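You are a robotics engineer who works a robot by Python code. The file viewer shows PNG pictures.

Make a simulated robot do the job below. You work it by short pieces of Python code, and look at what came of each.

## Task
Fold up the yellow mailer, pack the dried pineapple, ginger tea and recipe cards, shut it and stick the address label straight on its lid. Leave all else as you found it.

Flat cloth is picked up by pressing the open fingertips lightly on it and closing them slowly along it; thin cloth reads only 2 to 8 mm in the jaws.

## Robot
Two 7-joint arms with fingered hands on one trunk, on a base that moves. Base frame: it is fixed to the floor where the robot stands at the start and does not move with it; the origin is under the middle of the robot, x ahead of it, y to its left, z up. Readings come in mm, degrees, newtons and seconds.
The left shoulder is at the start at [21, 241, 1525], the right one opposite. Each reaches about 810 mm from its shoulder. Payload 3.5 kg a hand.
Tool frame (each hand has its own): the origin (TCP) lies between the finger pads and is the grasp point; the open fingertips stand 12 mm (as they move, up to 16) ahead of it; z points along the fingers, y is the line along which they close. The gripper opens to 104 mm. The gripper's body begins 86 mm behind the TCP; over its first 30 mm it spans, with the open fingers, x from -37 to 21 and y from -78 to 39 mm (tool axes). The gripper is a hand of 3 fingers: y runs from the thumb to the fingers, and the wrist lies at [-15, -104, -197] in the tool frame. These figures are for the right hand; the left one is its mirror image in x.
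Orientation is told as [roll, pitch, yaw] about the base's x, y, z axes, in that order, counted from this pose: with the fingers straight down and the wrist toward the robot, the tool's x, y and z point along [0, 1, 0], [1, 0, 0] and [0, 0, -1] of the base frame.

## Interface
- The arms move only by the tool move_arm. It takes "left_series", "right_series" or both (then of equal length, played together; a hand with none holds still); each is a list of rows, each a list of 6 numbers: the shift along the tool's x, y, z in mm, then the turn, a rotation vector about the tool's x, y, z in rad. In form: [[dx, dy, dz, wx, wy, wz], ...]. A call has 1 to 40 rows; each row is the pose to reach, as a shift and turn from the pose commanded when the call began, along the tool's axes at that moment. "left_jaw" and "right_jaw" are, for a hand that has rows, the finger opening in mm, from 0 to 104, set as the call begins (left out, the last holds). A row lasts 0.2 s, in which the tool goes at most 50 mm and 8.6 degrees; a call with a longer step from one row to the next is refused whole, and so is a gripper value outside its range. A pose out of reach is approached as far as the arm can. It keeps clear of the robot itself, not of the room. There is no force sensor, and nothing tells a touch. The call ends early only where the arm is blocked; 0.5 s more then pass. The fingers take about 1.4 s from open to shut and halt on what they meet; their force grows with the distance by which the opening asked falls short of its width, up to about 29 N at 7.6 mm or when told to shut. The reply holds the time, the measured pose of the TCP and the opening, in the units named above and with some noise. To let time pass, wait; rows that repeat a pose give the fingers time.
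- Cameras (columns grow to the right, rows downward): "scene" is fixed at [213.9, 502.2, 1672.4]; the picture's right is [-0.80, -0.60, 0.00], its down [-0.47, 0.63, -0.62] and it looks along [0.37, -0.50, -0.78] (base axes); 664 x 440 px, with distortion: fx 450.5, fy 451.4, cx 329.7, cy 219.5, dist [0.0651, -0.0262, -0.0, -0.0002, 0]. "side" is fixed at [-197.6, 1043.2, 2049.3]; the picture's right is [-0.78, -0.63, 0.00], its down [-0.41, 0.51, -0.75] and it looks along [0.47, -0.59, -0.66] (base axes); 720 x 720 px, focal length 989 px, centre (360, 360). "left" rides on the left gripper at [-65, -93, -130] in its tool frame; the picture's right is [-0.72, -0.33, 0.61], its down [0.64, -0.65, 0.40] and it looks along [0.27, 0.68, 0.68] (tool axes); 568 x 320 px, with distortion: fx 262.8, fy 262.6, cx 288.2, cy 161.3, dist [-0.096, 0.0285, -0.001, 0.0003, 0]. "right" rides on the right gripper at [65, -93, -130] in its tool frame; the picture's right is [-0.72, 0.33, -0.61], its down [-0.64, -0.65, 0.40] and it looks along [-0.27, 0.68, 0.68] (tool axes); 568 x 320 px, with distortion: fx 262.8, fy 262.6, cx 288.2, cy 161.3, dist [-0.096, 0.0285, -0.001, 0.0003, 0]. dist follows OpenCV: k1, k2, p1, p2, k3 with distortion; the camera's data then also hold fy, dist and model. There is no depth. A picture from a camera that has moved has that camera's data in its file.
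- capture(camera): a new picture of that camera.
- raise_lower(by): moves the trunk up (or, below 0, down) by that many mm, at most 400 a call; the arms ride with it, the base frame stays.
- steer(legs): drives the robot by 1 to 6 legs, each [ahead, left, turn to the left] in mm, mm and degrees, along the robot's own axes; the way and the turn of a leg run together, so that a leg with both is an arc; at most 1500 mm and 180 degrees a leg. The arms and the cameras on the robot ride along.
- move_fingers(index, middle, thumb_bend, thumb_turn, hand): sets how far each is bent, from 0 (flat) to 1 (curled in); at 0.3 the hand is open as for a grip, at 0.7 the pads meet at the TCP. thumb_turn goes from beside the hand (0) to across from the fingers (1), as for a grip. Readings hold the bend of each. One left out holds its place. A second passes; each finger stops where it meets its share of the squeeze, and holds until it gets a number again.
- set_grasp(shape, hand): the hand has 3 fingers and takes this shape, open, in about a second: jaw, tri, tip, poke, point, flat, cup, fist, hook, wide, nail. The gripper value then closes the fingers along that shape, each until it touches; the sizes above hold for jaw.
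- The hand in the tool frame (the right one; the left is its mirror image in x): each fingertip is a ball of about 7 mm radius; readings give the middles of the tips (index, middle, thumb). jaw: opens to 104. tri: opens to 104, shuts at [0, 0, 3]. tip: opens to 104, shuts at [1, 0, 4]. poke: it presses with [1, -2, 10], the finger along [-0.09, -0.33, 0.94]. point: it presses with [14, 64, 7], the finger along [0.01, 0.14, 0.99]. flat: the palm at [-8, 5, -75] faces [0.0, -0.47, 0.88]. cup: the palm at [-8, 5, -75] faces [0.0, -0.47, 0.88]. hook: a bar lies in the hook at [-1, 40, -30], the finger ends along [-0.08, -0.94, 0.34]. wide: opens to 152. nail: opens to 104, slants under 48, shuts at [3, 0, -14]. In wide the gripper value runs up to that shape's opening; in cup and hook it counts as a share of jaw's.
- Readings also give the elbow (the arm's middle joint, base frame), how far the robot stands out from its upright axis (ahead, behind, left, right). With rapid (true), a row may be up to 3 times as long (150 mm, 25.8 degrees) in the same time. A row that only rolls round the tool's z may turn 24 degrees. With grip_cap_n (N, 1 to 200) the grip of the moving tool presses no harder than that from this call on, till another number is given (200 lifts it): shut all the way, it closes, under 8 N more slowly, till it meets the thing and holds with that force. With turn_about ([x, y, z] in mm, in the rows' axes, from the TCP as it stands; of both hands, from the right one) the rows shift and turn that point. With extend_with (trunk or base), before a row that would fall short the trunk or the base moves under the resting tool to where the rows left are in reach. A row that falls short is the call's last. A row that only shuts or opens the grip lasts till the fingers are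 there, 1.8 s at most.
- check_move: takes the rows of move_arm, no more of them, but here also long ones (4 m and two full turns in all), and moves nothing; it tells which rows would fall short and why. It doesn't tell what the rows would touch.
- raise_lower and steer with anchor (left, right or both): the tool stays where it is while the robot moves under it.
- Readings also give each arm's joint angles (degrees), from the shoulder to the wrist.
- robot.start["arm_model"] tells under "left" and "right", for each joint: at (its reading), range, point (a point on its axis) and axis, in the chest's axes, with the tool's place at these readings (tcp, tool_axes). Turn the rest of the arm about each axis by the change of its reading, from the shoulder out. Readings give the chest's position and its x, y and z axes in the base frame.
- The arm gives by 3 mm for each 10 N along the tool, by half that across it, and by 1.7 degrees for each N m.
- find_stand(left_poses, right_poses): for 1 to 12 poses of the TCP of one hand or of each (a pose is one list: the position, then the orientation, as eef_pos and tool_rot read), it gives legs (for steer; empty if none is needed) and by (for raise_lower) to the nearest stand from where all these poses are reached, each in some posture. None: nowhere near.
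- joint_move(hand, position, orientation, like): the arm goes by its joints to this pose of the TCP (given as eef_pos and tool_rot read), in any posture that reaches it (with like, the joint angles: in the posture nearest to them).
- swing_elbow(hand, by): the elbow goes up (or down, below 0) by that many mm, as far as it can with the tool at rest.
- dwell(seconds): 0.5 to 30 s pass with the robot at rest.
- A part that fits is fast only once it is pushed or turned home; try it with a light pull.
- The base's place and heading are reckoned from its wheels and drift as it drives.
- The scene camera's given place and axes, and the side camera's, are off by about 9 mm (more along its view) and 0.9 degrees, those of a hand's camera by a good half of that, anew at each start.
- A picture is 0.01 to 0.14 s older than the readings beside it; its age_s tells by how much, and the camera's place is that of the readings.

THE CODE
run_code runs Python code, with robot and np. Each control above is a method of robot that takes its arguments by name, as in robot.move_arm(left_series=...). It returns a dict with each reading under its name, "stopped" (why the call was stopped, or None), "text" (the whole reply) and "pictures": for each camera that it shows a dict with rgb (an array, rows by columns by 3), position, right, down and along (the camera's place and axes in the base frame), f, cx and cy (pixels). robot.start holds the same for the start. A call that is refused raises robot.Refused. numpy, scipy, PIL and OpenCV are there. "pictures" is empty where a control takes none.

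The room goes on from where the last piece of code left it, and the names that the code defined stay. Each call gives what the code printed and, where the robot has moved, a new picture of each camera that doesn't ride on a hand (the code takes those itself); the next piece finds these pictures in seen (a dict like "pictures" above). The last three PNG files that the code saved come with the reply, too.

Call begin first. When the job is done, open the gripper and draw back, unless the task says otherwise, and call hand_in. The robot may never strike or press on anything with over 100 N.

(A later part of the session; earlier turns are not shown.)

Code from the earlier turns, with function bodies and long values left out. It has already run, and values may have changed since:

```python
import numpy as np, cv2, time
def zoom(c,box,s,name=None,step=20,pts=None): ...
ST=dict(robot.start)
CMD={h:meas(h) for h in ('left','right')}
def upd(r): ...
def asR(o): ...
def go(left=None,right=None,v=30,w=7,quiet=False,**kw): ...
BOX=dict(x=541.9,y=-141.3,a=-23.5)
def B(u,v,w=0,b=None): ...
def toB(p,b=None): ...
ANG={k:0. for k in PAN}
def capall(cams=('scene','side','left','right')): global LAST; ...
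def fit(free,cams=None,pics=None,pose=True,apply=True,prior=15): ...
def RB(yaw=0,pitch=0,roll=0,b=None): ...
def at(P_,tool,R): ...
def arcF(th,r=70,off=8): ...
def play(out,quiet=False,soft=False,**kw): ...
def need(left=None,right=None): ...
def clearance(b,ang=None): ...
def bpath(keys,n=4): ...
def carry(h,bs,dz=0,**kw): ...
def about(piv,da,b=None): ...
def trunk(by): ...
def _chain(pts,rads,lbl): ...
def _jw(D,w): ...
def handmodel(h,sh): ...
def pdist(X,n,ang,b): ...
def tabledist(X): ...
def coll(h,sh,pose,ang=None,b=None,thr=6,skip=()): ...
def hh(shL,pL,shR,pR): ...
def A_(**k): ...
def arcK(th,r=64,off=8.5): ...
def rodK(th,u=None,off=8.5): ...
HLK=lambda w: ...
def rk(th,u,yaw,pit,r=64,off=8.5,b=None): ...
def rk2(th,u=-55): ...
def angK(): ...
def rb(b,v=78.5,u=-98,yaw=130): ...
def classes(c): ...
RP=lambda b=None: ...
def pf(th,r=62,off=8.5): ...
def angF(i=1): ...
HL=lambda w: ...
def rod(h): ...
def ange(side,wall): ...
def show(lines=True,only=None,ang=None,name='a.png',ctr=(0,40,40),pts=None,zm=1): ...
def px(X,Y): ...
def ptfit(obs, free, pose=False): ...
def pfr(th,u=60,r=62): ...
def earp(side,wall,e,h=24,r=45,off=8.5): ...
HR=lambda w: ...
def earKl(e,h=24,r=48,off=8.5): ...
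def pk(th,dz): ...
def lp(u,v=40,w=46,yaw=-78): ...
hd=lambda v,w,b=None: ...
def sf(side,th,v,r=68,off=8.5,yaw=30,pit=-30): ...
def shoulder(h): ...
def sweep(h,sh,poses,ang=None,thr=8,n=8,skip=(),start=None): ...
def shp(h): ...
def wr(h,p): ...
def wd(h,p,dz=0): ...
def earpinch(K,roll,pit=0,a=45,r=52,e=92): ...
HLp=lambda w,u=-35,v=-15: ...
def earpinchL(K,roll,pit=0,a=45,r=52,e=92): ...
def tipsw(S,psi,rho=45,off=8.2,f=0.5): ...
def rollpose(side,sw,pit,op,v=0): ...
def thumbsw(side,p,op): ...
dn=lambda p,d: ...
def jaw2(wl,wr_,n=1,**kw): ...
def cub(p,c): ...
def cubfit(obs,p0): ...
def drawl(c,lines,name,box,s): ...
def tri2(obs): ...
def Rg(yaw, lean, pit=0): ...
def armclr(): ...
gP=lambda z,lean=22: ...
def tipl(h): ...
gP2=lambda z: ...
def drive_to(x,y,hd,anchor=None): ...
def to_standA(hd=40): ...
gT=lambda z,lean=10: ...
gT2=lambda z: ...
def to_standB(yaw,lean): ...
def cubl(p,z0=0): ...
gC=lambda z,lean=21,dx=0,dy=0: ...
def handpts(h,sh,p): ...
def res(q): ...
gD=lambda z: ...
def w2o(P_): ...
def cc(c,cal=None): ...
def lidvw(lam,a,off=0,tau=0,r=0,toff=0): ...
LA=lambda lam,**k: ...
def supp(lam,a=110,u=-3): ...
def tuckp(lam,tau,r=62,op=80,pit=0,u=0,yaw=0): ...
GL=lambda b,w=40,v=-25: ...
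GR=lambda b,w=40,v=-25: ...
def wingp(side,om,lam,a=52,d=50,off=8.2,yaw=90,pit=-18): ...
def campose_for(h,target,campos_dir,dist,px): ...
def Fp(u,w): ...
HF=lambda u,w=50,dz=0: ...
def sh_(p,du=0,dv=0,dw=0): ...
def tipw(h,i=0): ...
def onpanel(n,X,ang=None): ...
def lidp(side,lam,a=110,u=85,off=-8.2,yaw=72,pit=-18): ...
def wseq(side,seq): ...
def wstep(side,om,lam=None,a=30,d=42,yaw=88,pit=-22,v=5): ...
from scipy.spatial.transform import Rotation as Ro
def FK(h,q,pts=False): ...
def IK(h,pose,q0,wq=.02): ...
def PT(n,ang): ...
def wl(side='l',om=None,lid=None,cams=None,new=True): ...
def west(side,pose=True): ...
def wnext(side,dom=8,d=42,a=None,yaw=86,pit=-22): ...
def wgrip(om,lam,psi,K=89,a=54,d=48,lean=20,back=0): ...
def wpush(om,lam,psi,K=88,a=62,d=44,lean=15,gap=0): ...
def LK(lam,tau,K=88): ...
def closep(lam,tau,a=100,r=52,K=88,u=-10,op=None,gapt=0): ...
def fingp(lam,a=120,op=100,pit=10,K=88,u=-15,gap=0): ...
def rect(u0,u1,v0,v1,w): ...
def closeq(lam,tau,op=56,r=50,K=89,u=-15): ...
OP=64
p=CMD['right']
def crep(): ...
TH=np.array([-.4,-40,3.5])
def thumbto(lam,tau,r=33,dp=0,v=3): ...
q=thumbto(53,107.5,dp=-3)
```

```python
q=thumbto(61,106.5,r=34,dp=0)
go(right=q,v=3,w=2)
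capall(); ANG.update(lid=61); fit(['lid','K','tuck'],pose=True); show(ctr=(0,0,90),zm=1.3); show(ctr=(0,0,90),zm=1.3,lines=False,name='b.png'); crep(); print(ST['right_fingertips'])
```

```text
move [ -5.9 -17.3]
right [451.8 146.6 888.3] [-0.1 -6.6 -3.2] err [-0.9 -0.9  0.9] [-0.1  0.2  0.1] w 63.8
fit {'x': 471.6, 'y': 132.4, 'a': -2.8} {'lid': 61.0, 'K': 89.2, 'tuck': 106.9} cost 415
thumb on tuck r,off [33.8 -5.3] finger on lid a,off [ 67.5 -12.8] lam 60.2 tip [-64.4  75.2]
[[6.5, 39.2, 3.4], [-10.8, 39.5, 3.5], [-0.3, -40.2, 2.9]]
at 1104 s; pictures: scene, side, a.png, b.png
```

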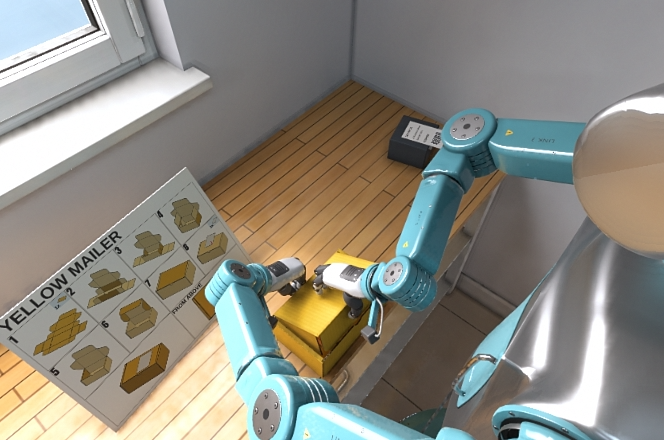

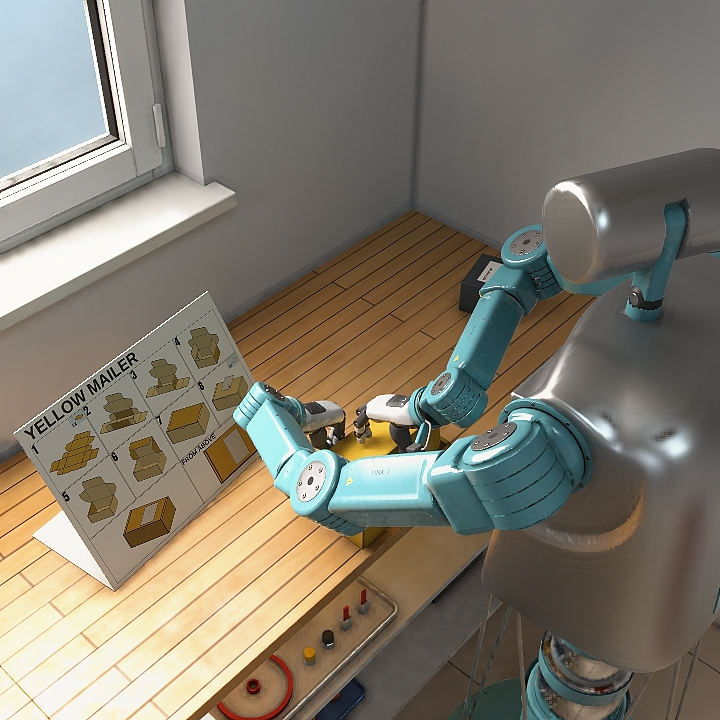

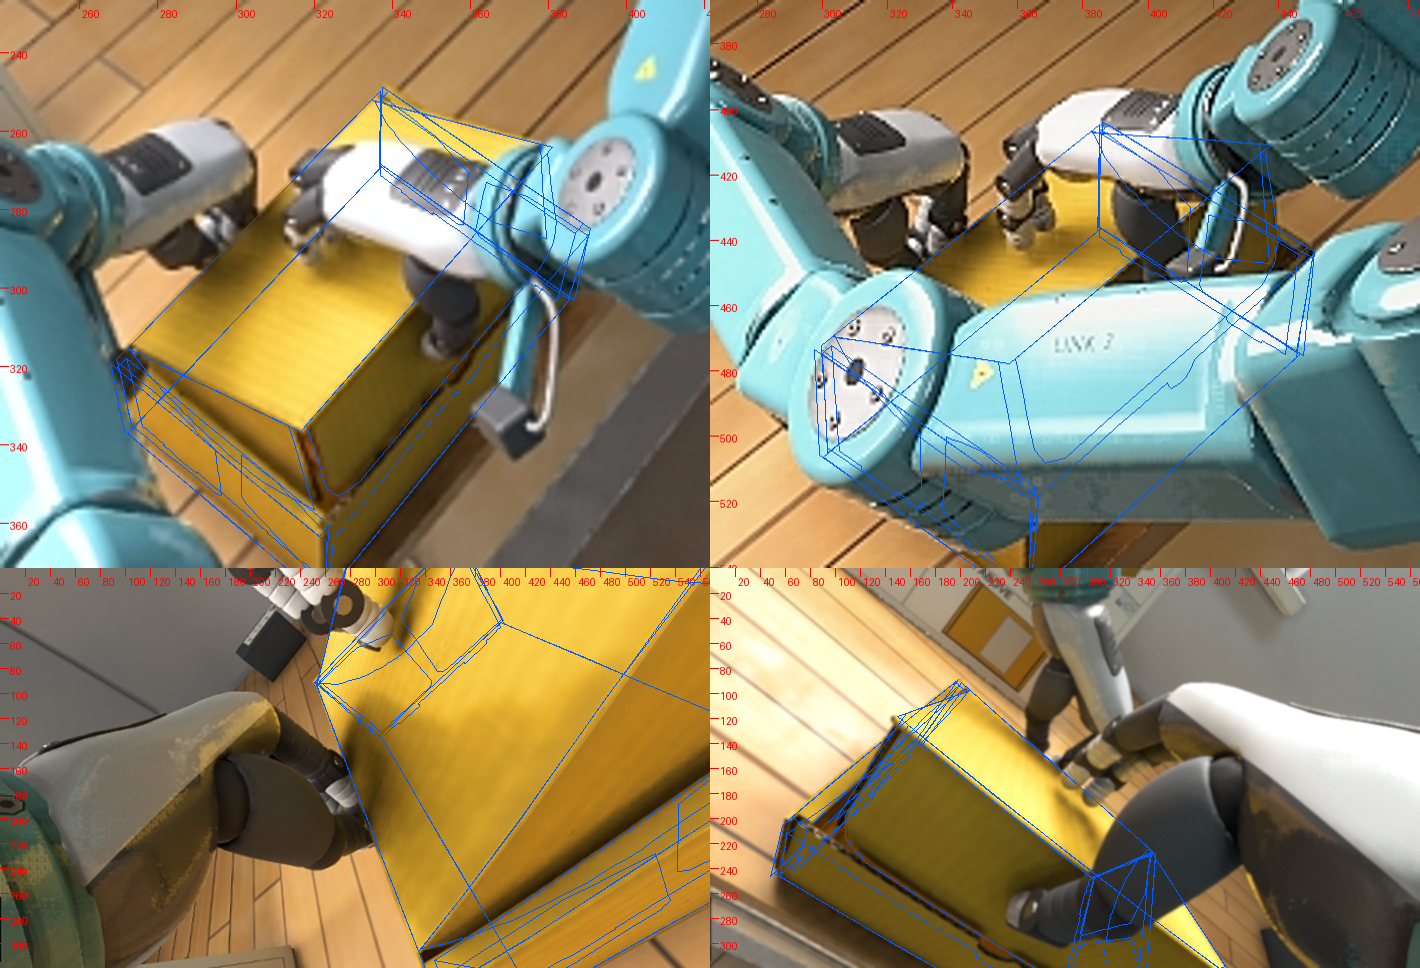

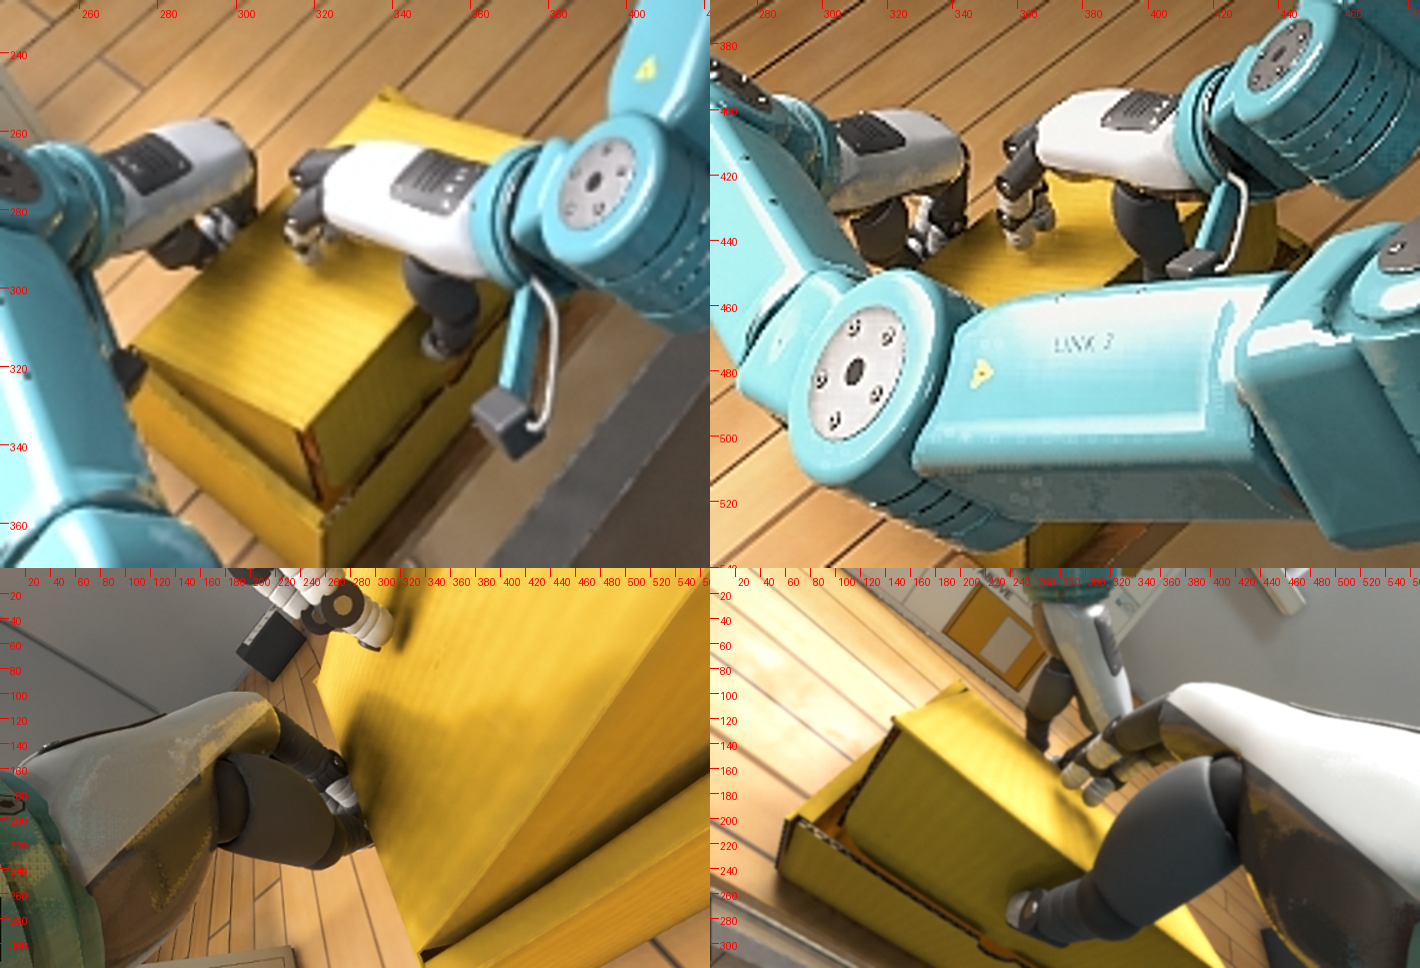

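```python
q=thumbto(69,102,r=33,dp=3)
go(right=q,v=3,w=2)
capall(); ANG.update(lid=69,tuck=103); fit(['lid','K'],pose=False); show(ctr=(0,0,90),zm=1.3); show(ctr=(0,0,90),zm=1.3,lines=False,name='b.png'); crep(); print(ST['right_fingertips'],toB(tipw('right',2)))
```

```text
move [ -6.7 -19. ]
right [445.6 146.4 870.6] [-0.3 -9.9 -3. ] err [ 0.  -1.5  0.2] [-0.3 -0.1  0.2] w 65.0
fit {'x': 471.6, 'y': 132.4, 'a': -2.8} {'lid': 70.0, 'K': 89.2} cost 595
thumb on tuck r,off [33.4 -4.8] finger on lid a,off [65.1 -6.5] lam 69.2 tip [-66.8  54.7]
[[6.5, 39.2, 3.4], [-11.6, 39.9, 3.9], [-0.3, -40.2, 2.9]] [-12.51279247 -65.77559042  97.53321968]
at 1108 s; pictures: scene, side, a.png, b.png
```

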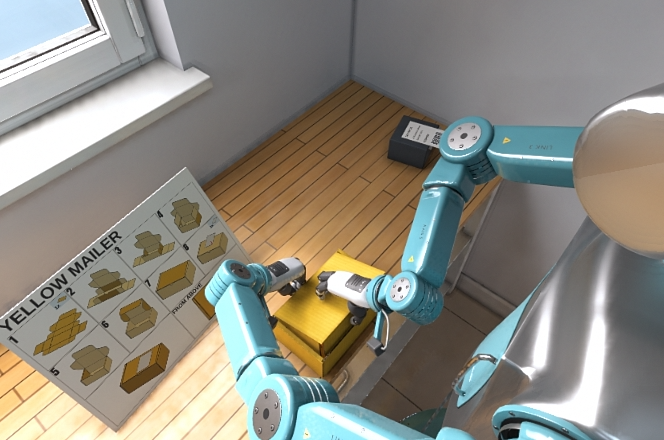

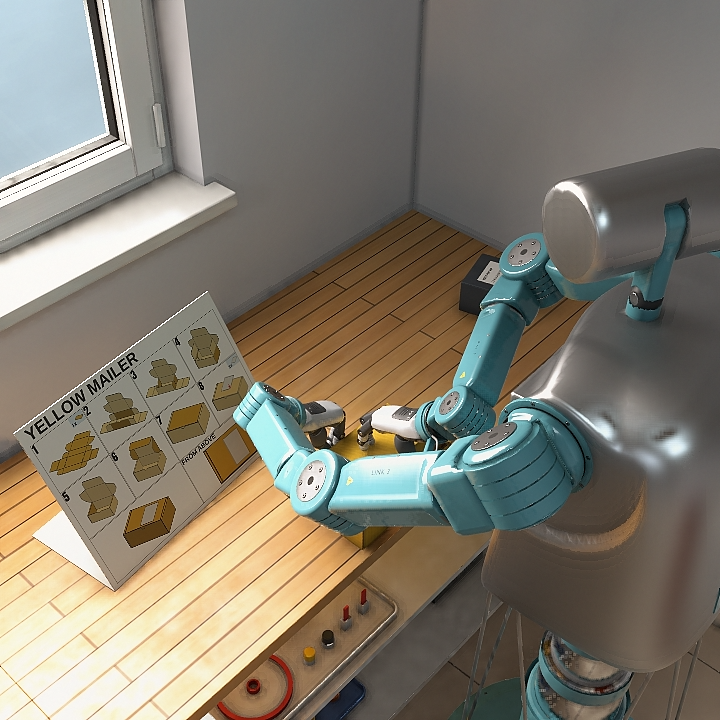

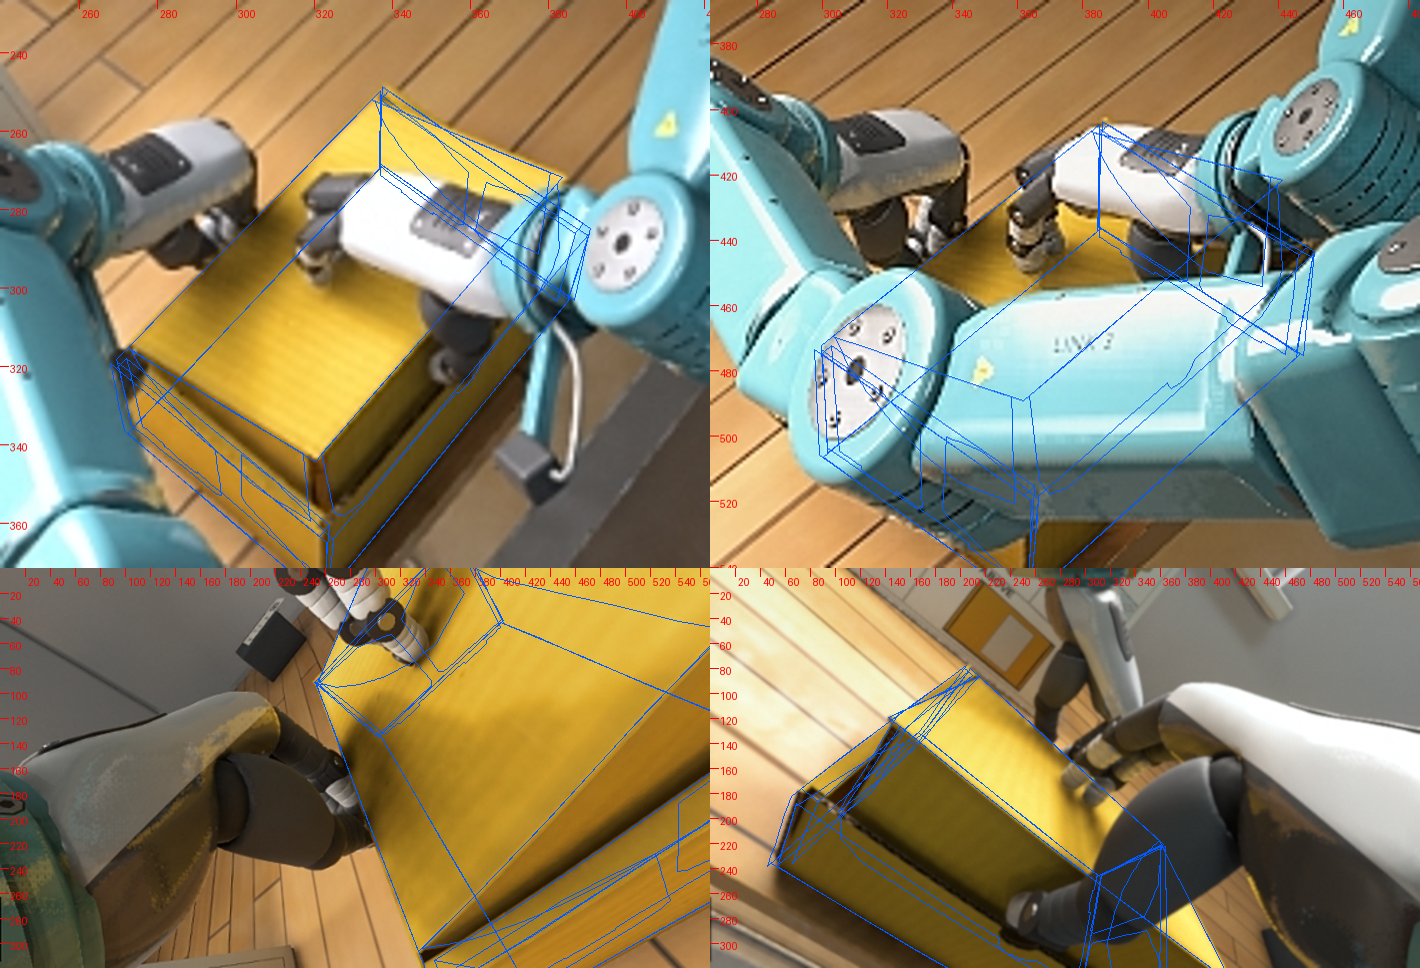

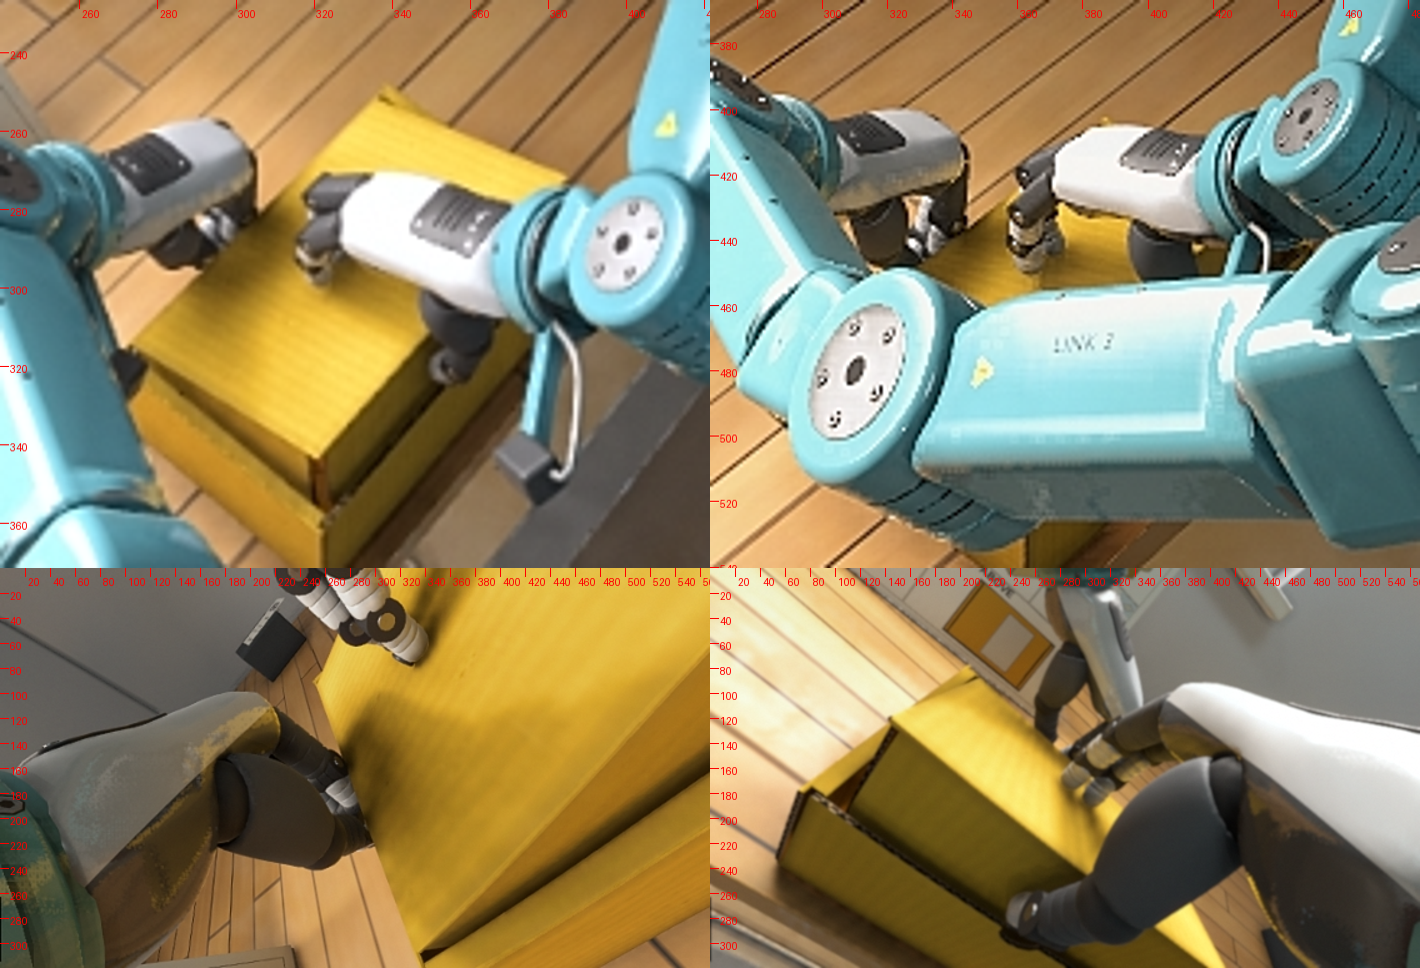

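```python
FS=[fingp(l,a=a,op=OP,pit=p,K=89.2,u=-12,gap=-1) for l,a,p in((69,82,-8),(69,100,-4),(76,104,-2),(82,106,0))]
print([coll('right',OP,q,LK(l,100,89),thr=10) for q,l in zip(FS,(69,69,76,82))]); assert need(right=FS)
go(right=FS,v=5,w=3)
capall(); ANG.update(lid=82,tuck=94); fit(['lid','K'],pose=True); show(ctr=(0,0,90),zm=1.3); show(ctr=(0,0,90),zm=1.3,lines=False,name='b.png'); crep(); print(ST['right_fingertips'])
```

```text
[{'lid:ind2': -1, 'lid:mid2': -1, 'tuck:thu2': 9}, {'lid:ind2': -1, 'lid:mid2': -1}, {'lid:ind2': -1, 'lid:mid2': -1}, {'lid:ind2': -1, 'lid:mid2': -1}]
right [399.6 149.1 871.8] [-0.2 -0.1 -2.5] err [-0.8 -1.3  0.8] [-0.2 -0.1  0.3] w 65.5
fit {'x': 471.0, 'y': 132.2, 'a': -2.2} {'lid': 82.2, 'K': 89.1} cost 363
thumb on tuck r,off [  0.2 -47.7] finger on lid a,off [106.4  -7.7] lam 81.3 tip [-69.9  26.3]
[[6.5, 39.2, 3.4], [-11.3, 39.1, 3.8], [-1.1, -39.2, 2.7]]
at 1114 s; pictures: scene, side, a.png, b.png
```

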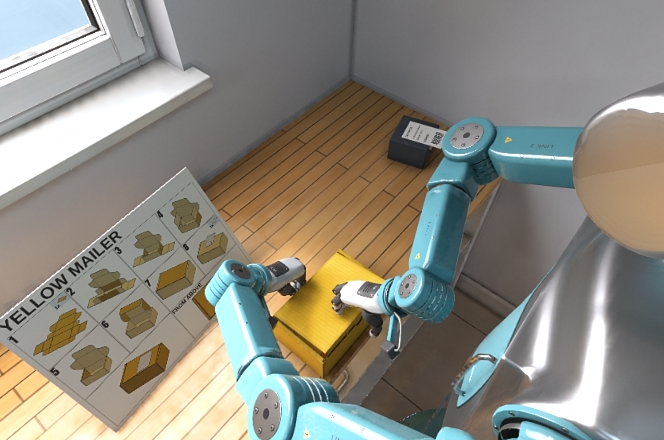

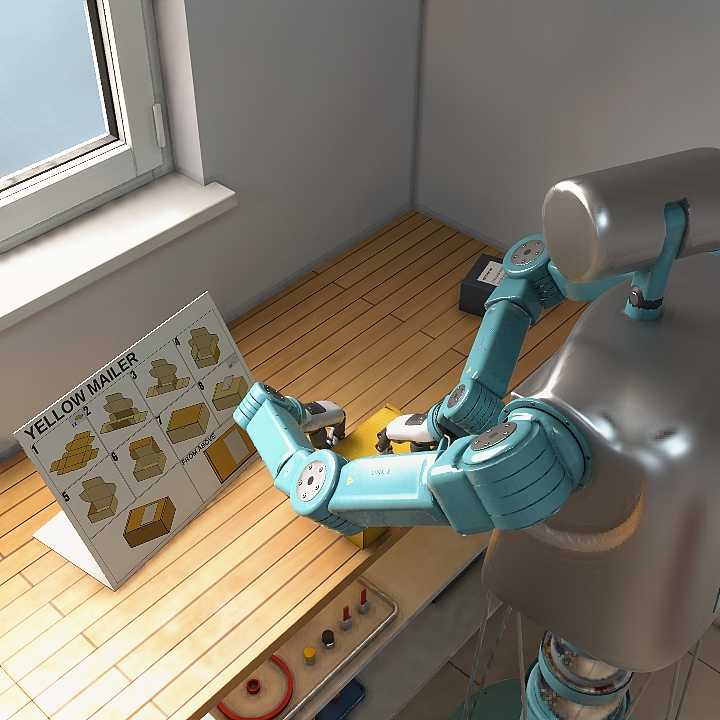

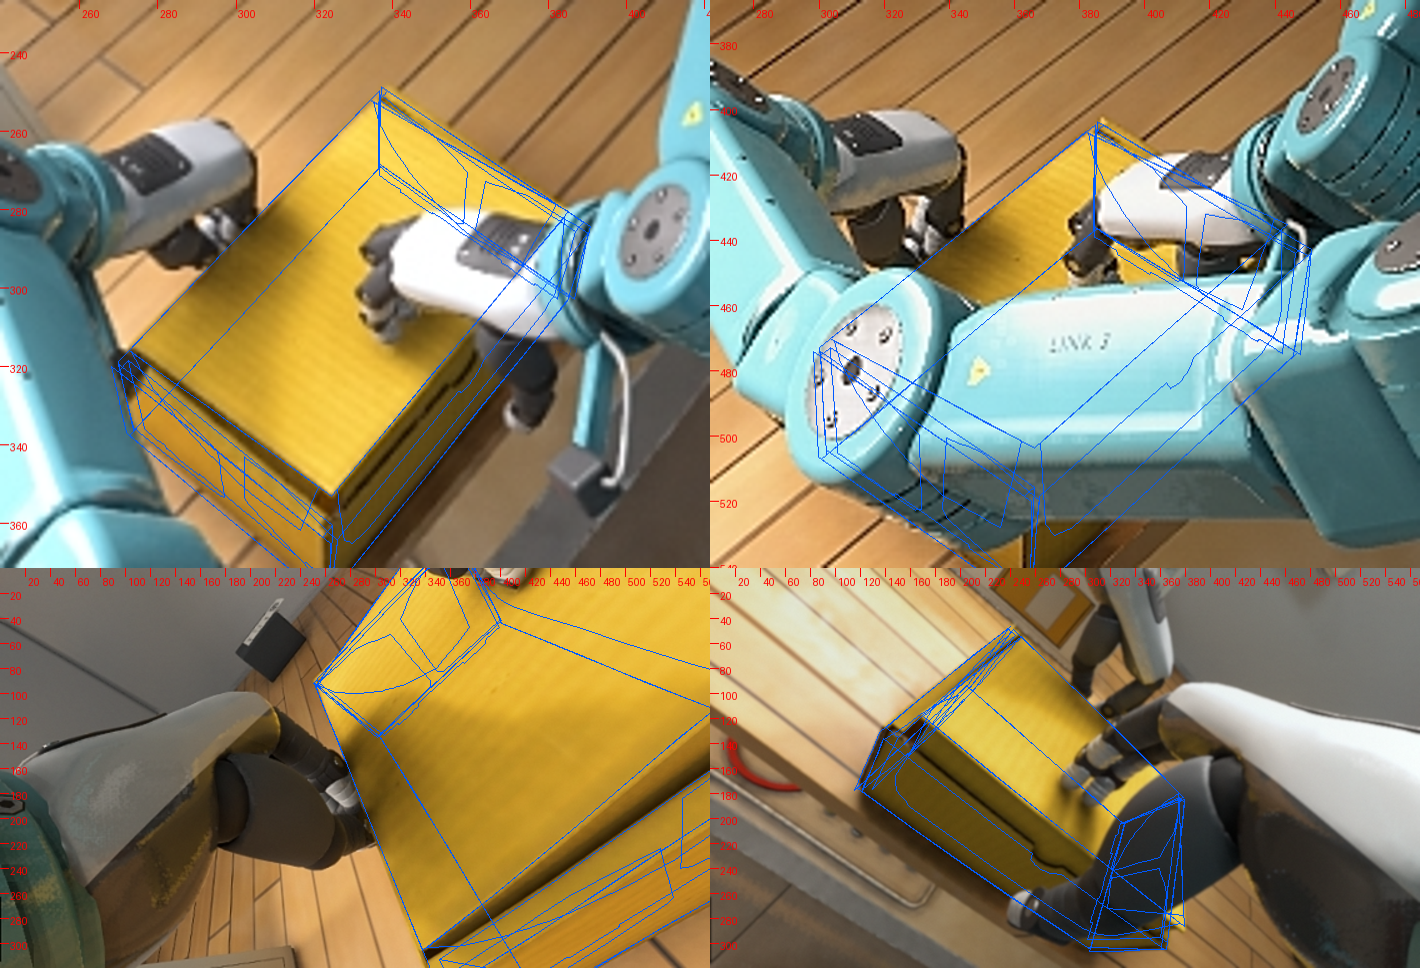

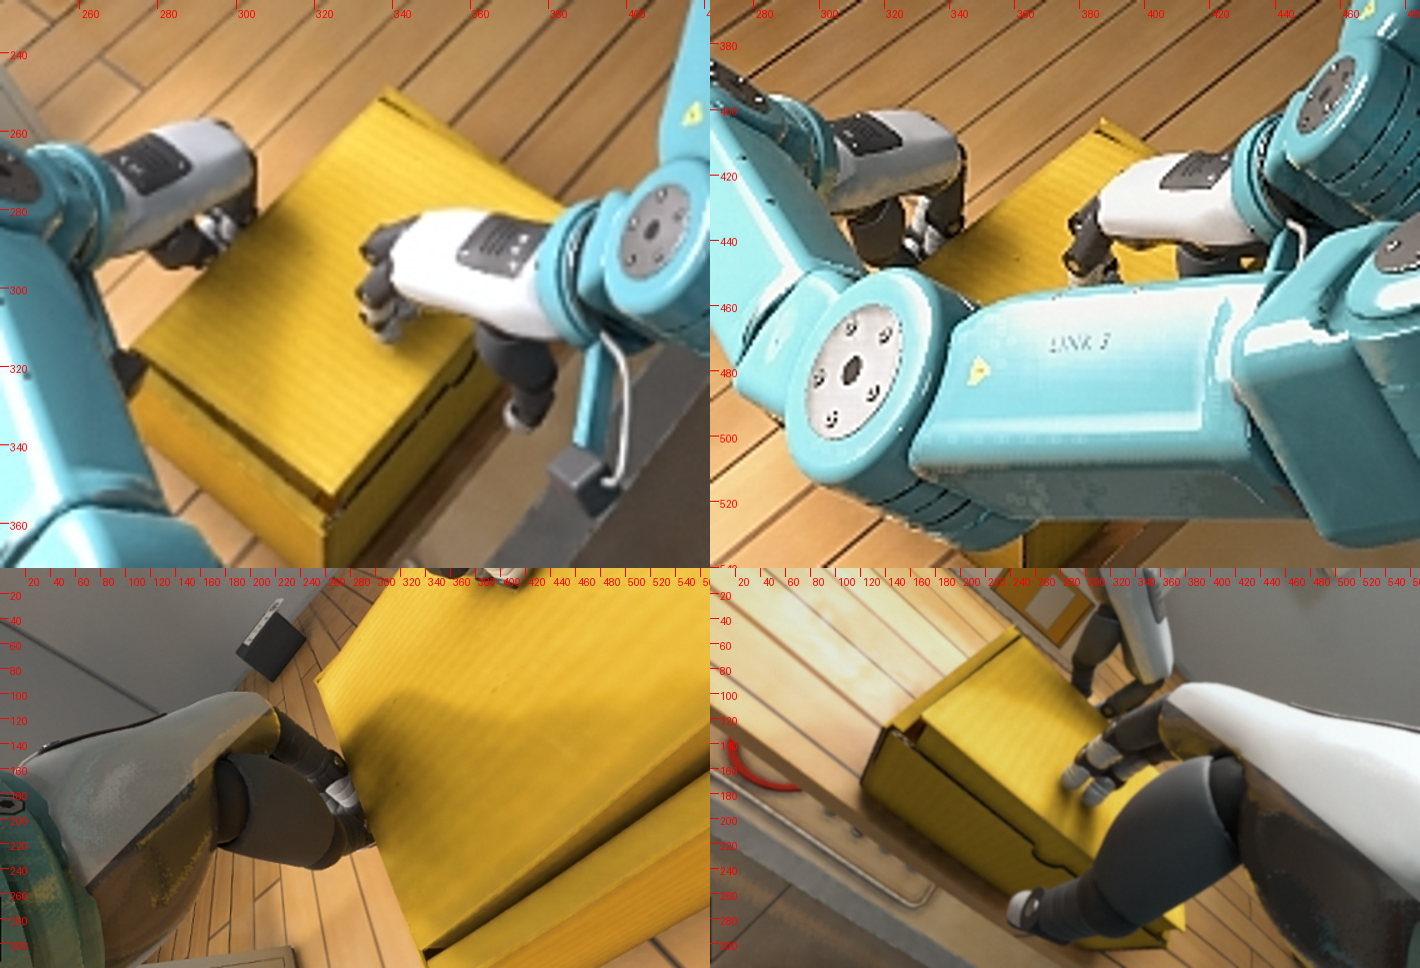

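```python
for l in(87,89.5,91,92.5):
    q=fingp(l,a=108,op=OP,pit=0,K=89.2,u=-12,gap=-1); go(right=q,v=3,quiet=True)
    e=np.array(ST['right_eef_pos'])-q[0]; print(l,'err',np.round(e,1),'tip w',np.round([toB(tipw('right',i))[2] for i in(0,1)],1),ST['right_fingertips'][:2],ST['right_tool_rot'])
    if e[2]>3: break
capall(); ANG.update(lid=91,tuck=90); fit(['lid','K'],pose=True); show(ctr=(0,0,90),zm=1.3); show(ctr=(0,0,90),zm=1.3,lines=False,name='b.png')
```

```text
87 err [-0.5 -0.5  0.9] tip w [96.2 96.3] [[6.5, 39.2, 3.4], [-11.1, 39.7, 3.4]] [-0.1, -0.2, -1.9]
89.5 err [ 1.2 -0.8  1. ] tip w [91.6 90.1] [[6.5, 39.2, 3.4], [-10.8, 37.8, 4.9]] [-0.1, -0.1, -2.2]
91 err [-1.6 -0.4  2. ] tip w [88.6 90.6] [[6.2, 39.4, 4.6], [-11.0, 37.7, 2.7]] [-0.1, -0.2, -2.0]
92.5 err [-0.1 -1.  -0.1] tip w [84.8 85.6] [[6.1, 38.9, 3.5], [-10.6, 38.6, 2.7]] [-0.1, -0.1, -2.0]
fit {'x': 471.1, 'y': 132.2, 'a': -2.1} {'lid': 87.7, 'K': 88.9} cost 472
at 1120 s; pictures: scene, side, a.png, b.png
```

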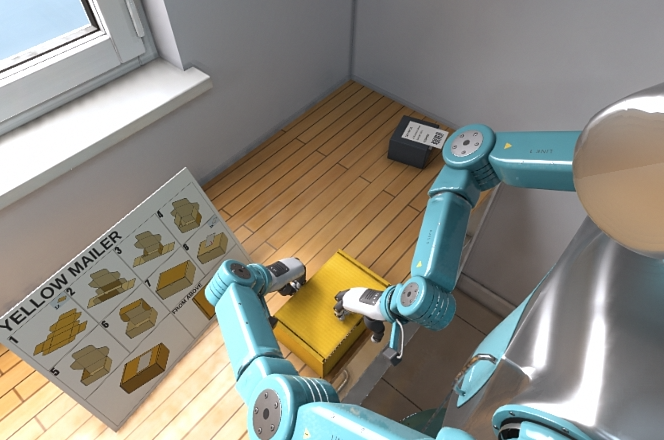

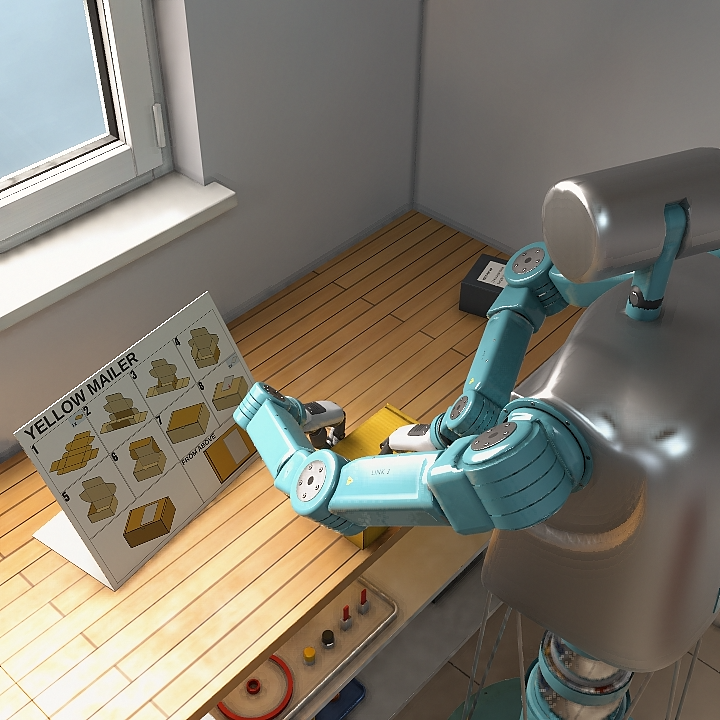

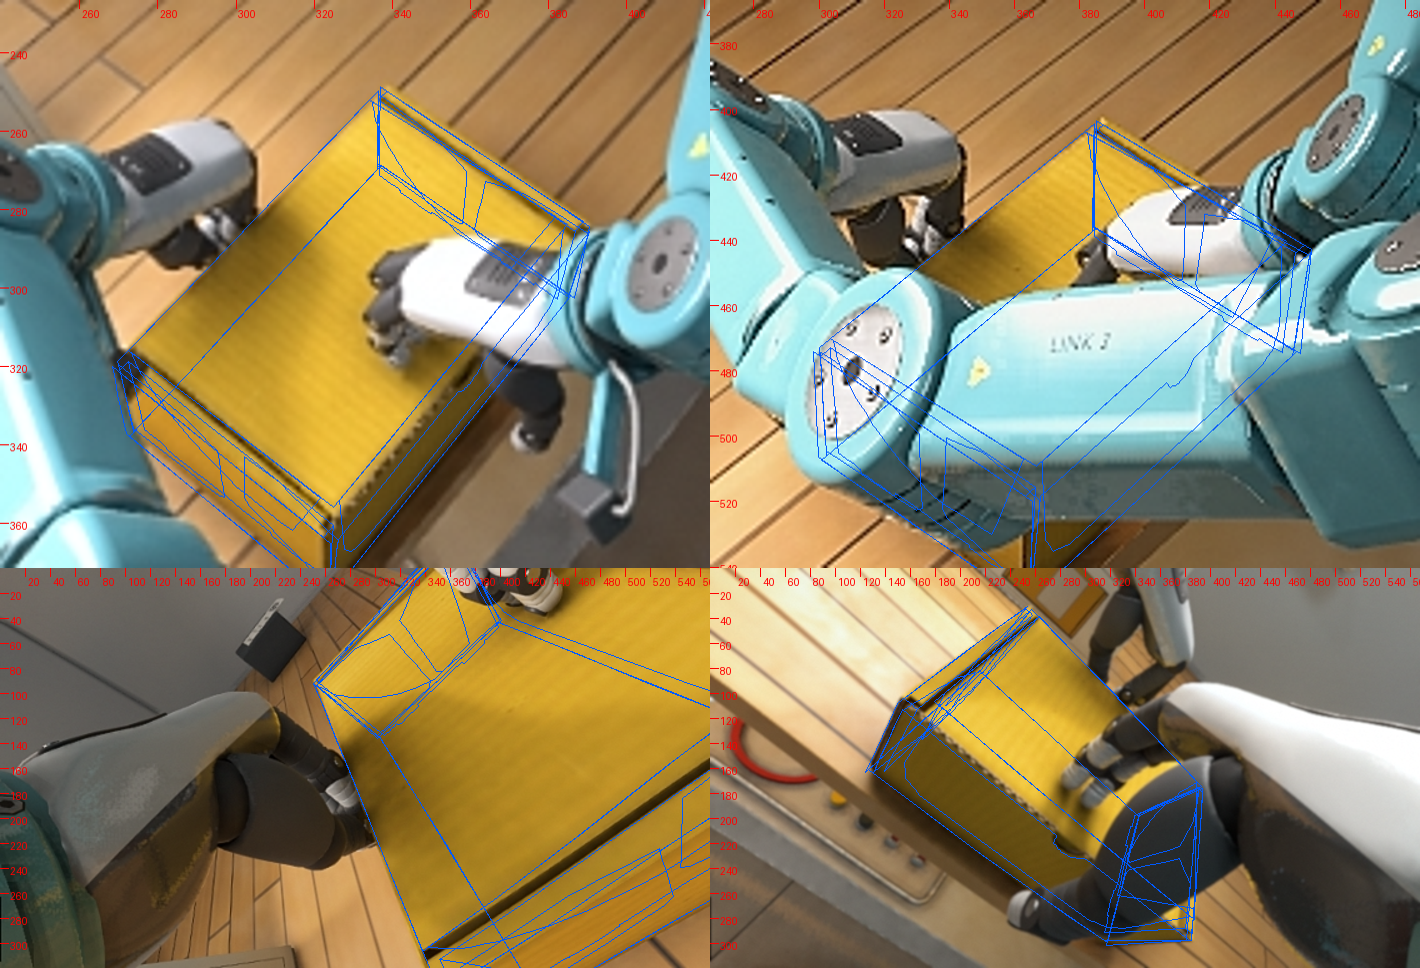

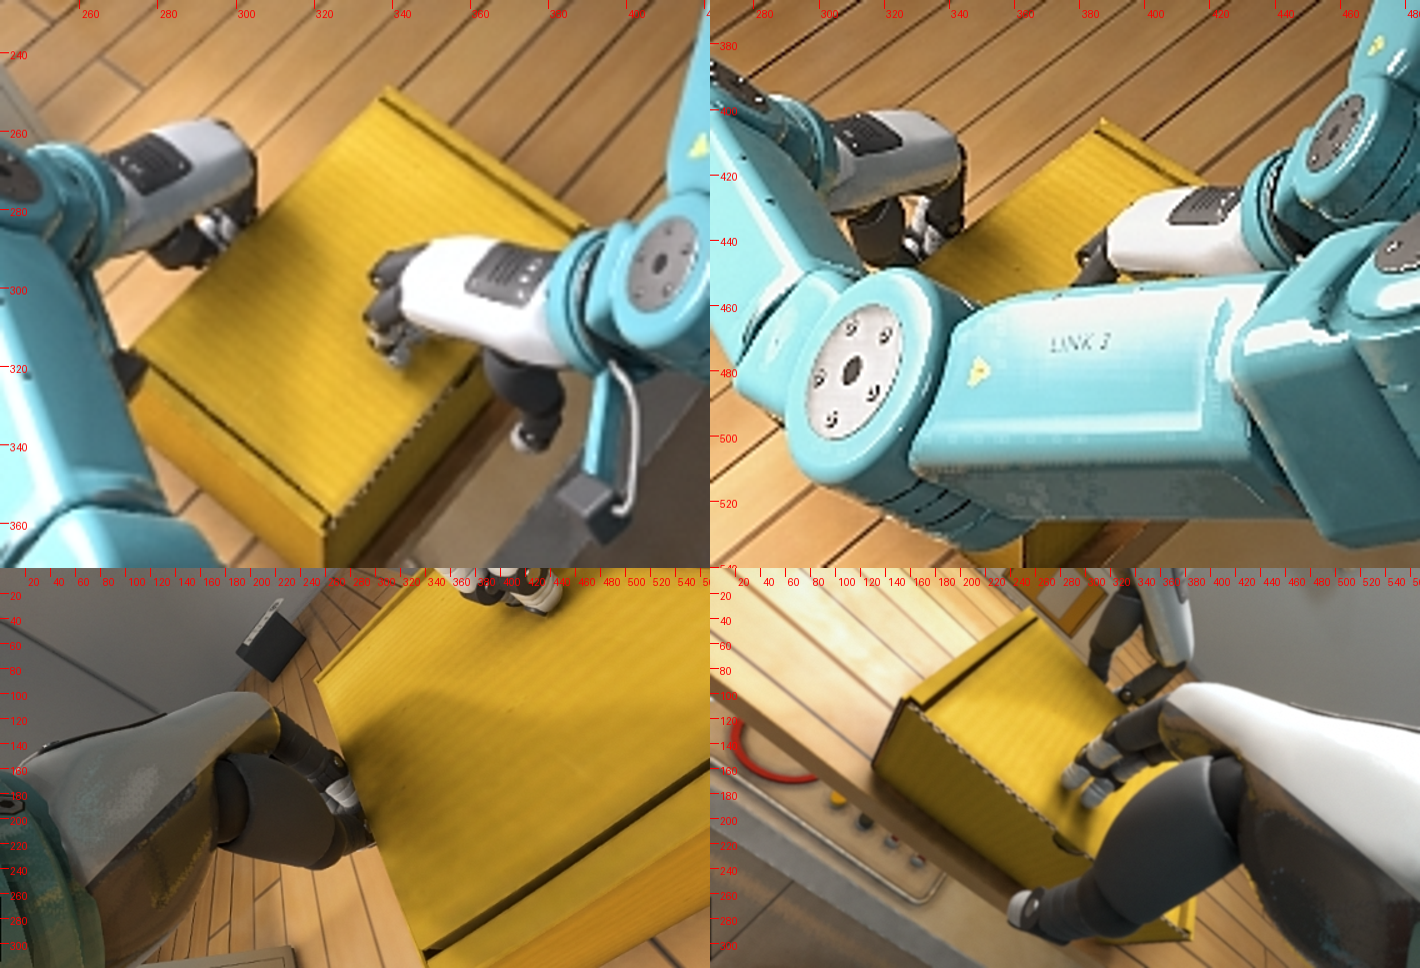

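```python
q=sh_(CMD['right'],dw=-2.5); go(right=q,v=2,quiet=True); upd(robot.dwell(seconds=0.5))
print('err',np.round(np.array(ST['right_eef_pos'])-q[0],1),'tip w',np.round([toB(tipw('right',i))[2] for i in(0,1)],1),ST['right_fingertips'][:2],ST['right_tool_rot'])
capall(); SH1=dict(LAST)
go(right=[sh_(q,dw=12)],v=3,quiet=True); go(right=[sh_(q,dw=45)],v=12,quiet=True); upd(robot.dwell(seconds=2))
capall(); show(ctr=(0,0,90),zm=1.3,lines=False)
```

```text
err [ 0.1 -2.1  2.9] tip w [84.9 85.3] [[5.8, 38.3, 4.2], [-11.0, 38.6, 3.8]] [-0.2, -0.6, -2.1]
at 1129 s; pictures: scene, side, a.png
```

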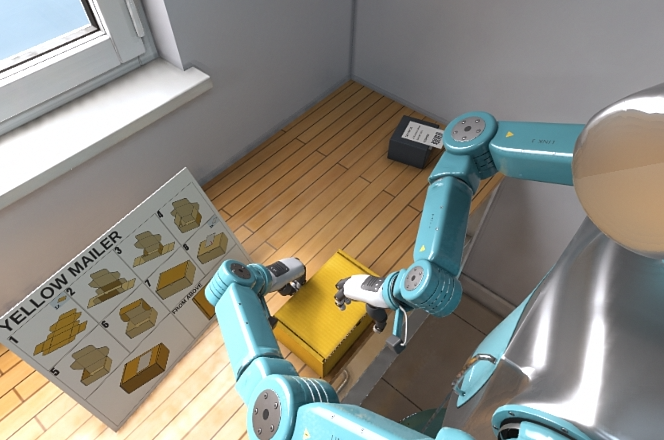

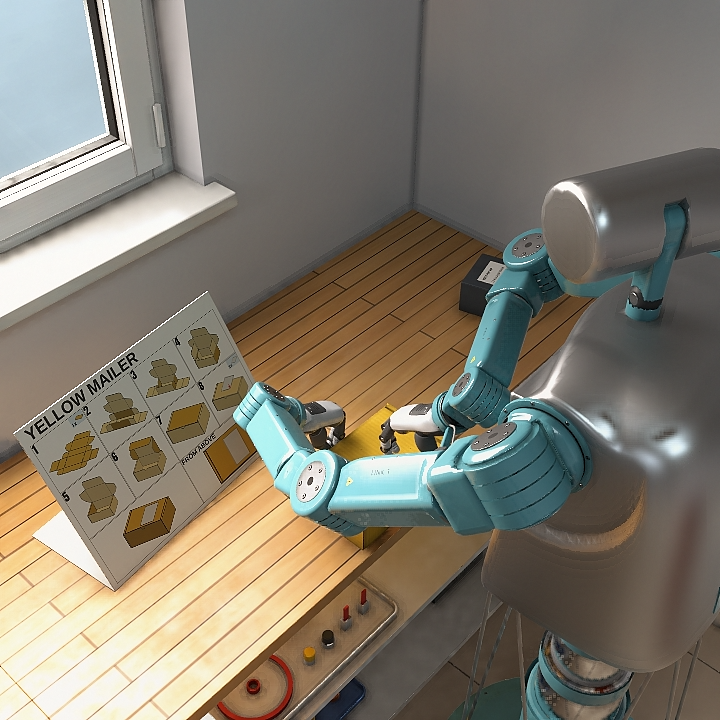

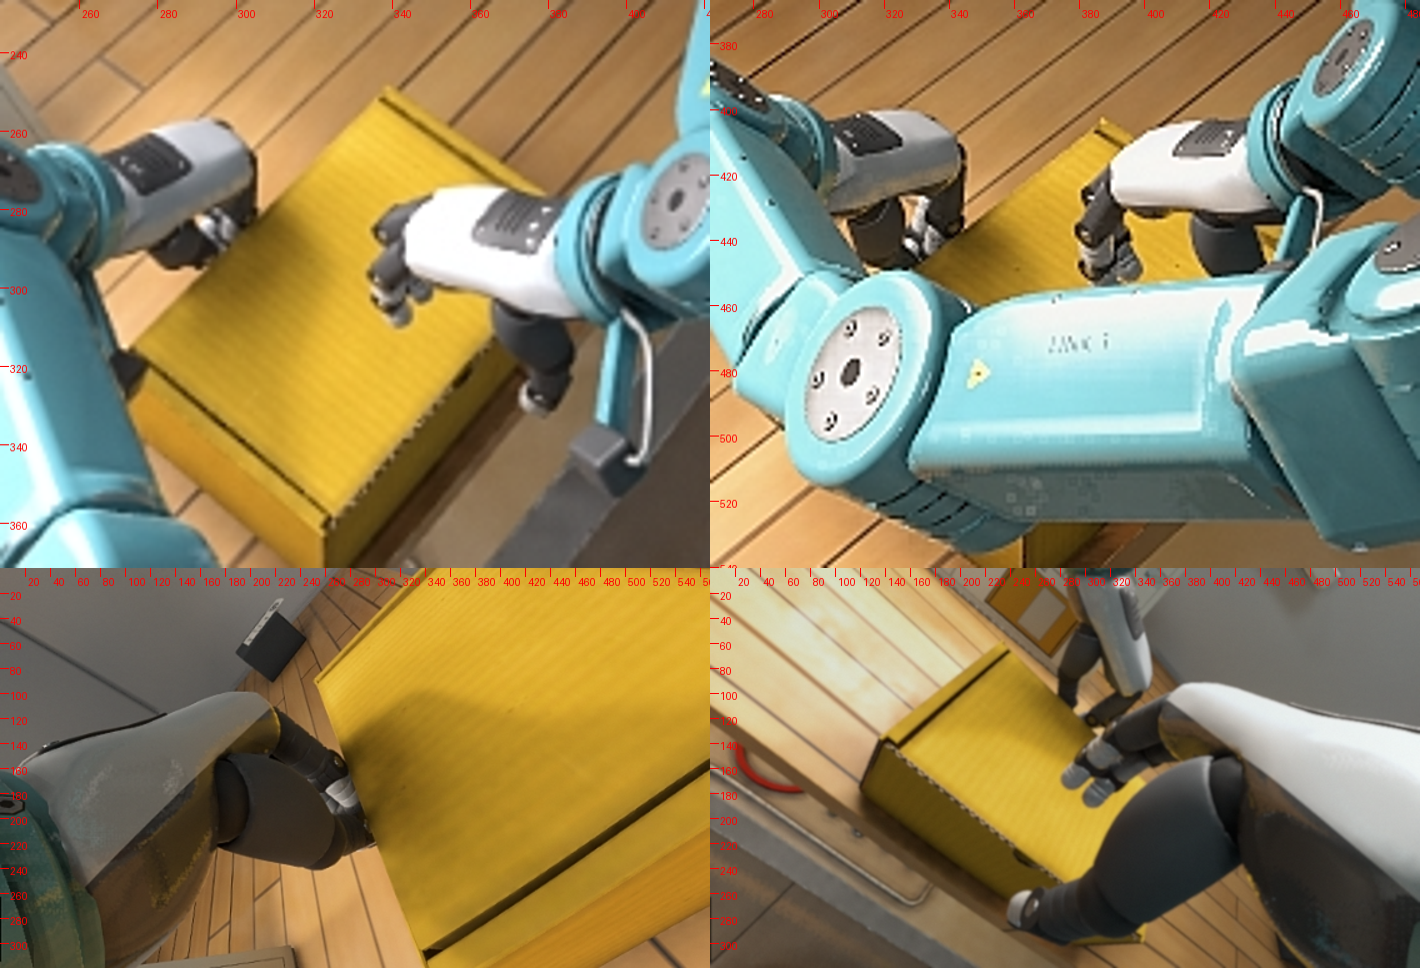

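```python
p=CMD['left']
pathL=[sh_(p,0,12,0),sh_(p,-60,14,70),(B(-210,40,150),RB(-70,-10))]
print(sweep('left',0,pathL,thr=10)); assert need(left=pathL)
go(left=pathL,v=20)
go(right=[(B(60,-60,170),RB(10,0)),(B(190,-40,190),RB(25,0))],v=30)
capall(); ANG.update(lid=91,K=89.5,tuck=90,F=89); fit([],pose=True)
zoom(LAST['side'],(130,300,300,520),5,'a.png',step=0)
zoom(LAST['scene'],(100,190,270,400),5,'b.png',step=0)
show(ctr=(0,0,60),zm=1.1,lines=False,name='c.png')
```

```text
{'K:ind1': (-2, np.float64(0.12)), 'K:thu1': (8, np.float64(0.12)), 'lid:ind1': (-2, np.float64(0.12)), 'lid:thu1': (8, np.float64(0.12)), 'K:ind0': (1, np.float64(0.38)), 'lid:ind0': (1, np.float64(0.38))}
left [519.7 338.6 913.9] [  0.2 -10.4 -72.1] err [ 1.1 -2.   0.6] [-0.3 -0.3  0. ] w 0.4
right [422.7 -57.9 955.3] [ 0.  -0.4 23.2] err [-1.5 -1.6  2. ] [ 0.2 -0.4  0.3] w 65.4
fit {'x': 471.6, 'y': 130.8, 'a': -3.4} {} cost 222
at 1137 s; pictures: scene, side, a.png, b.png, c.png
```

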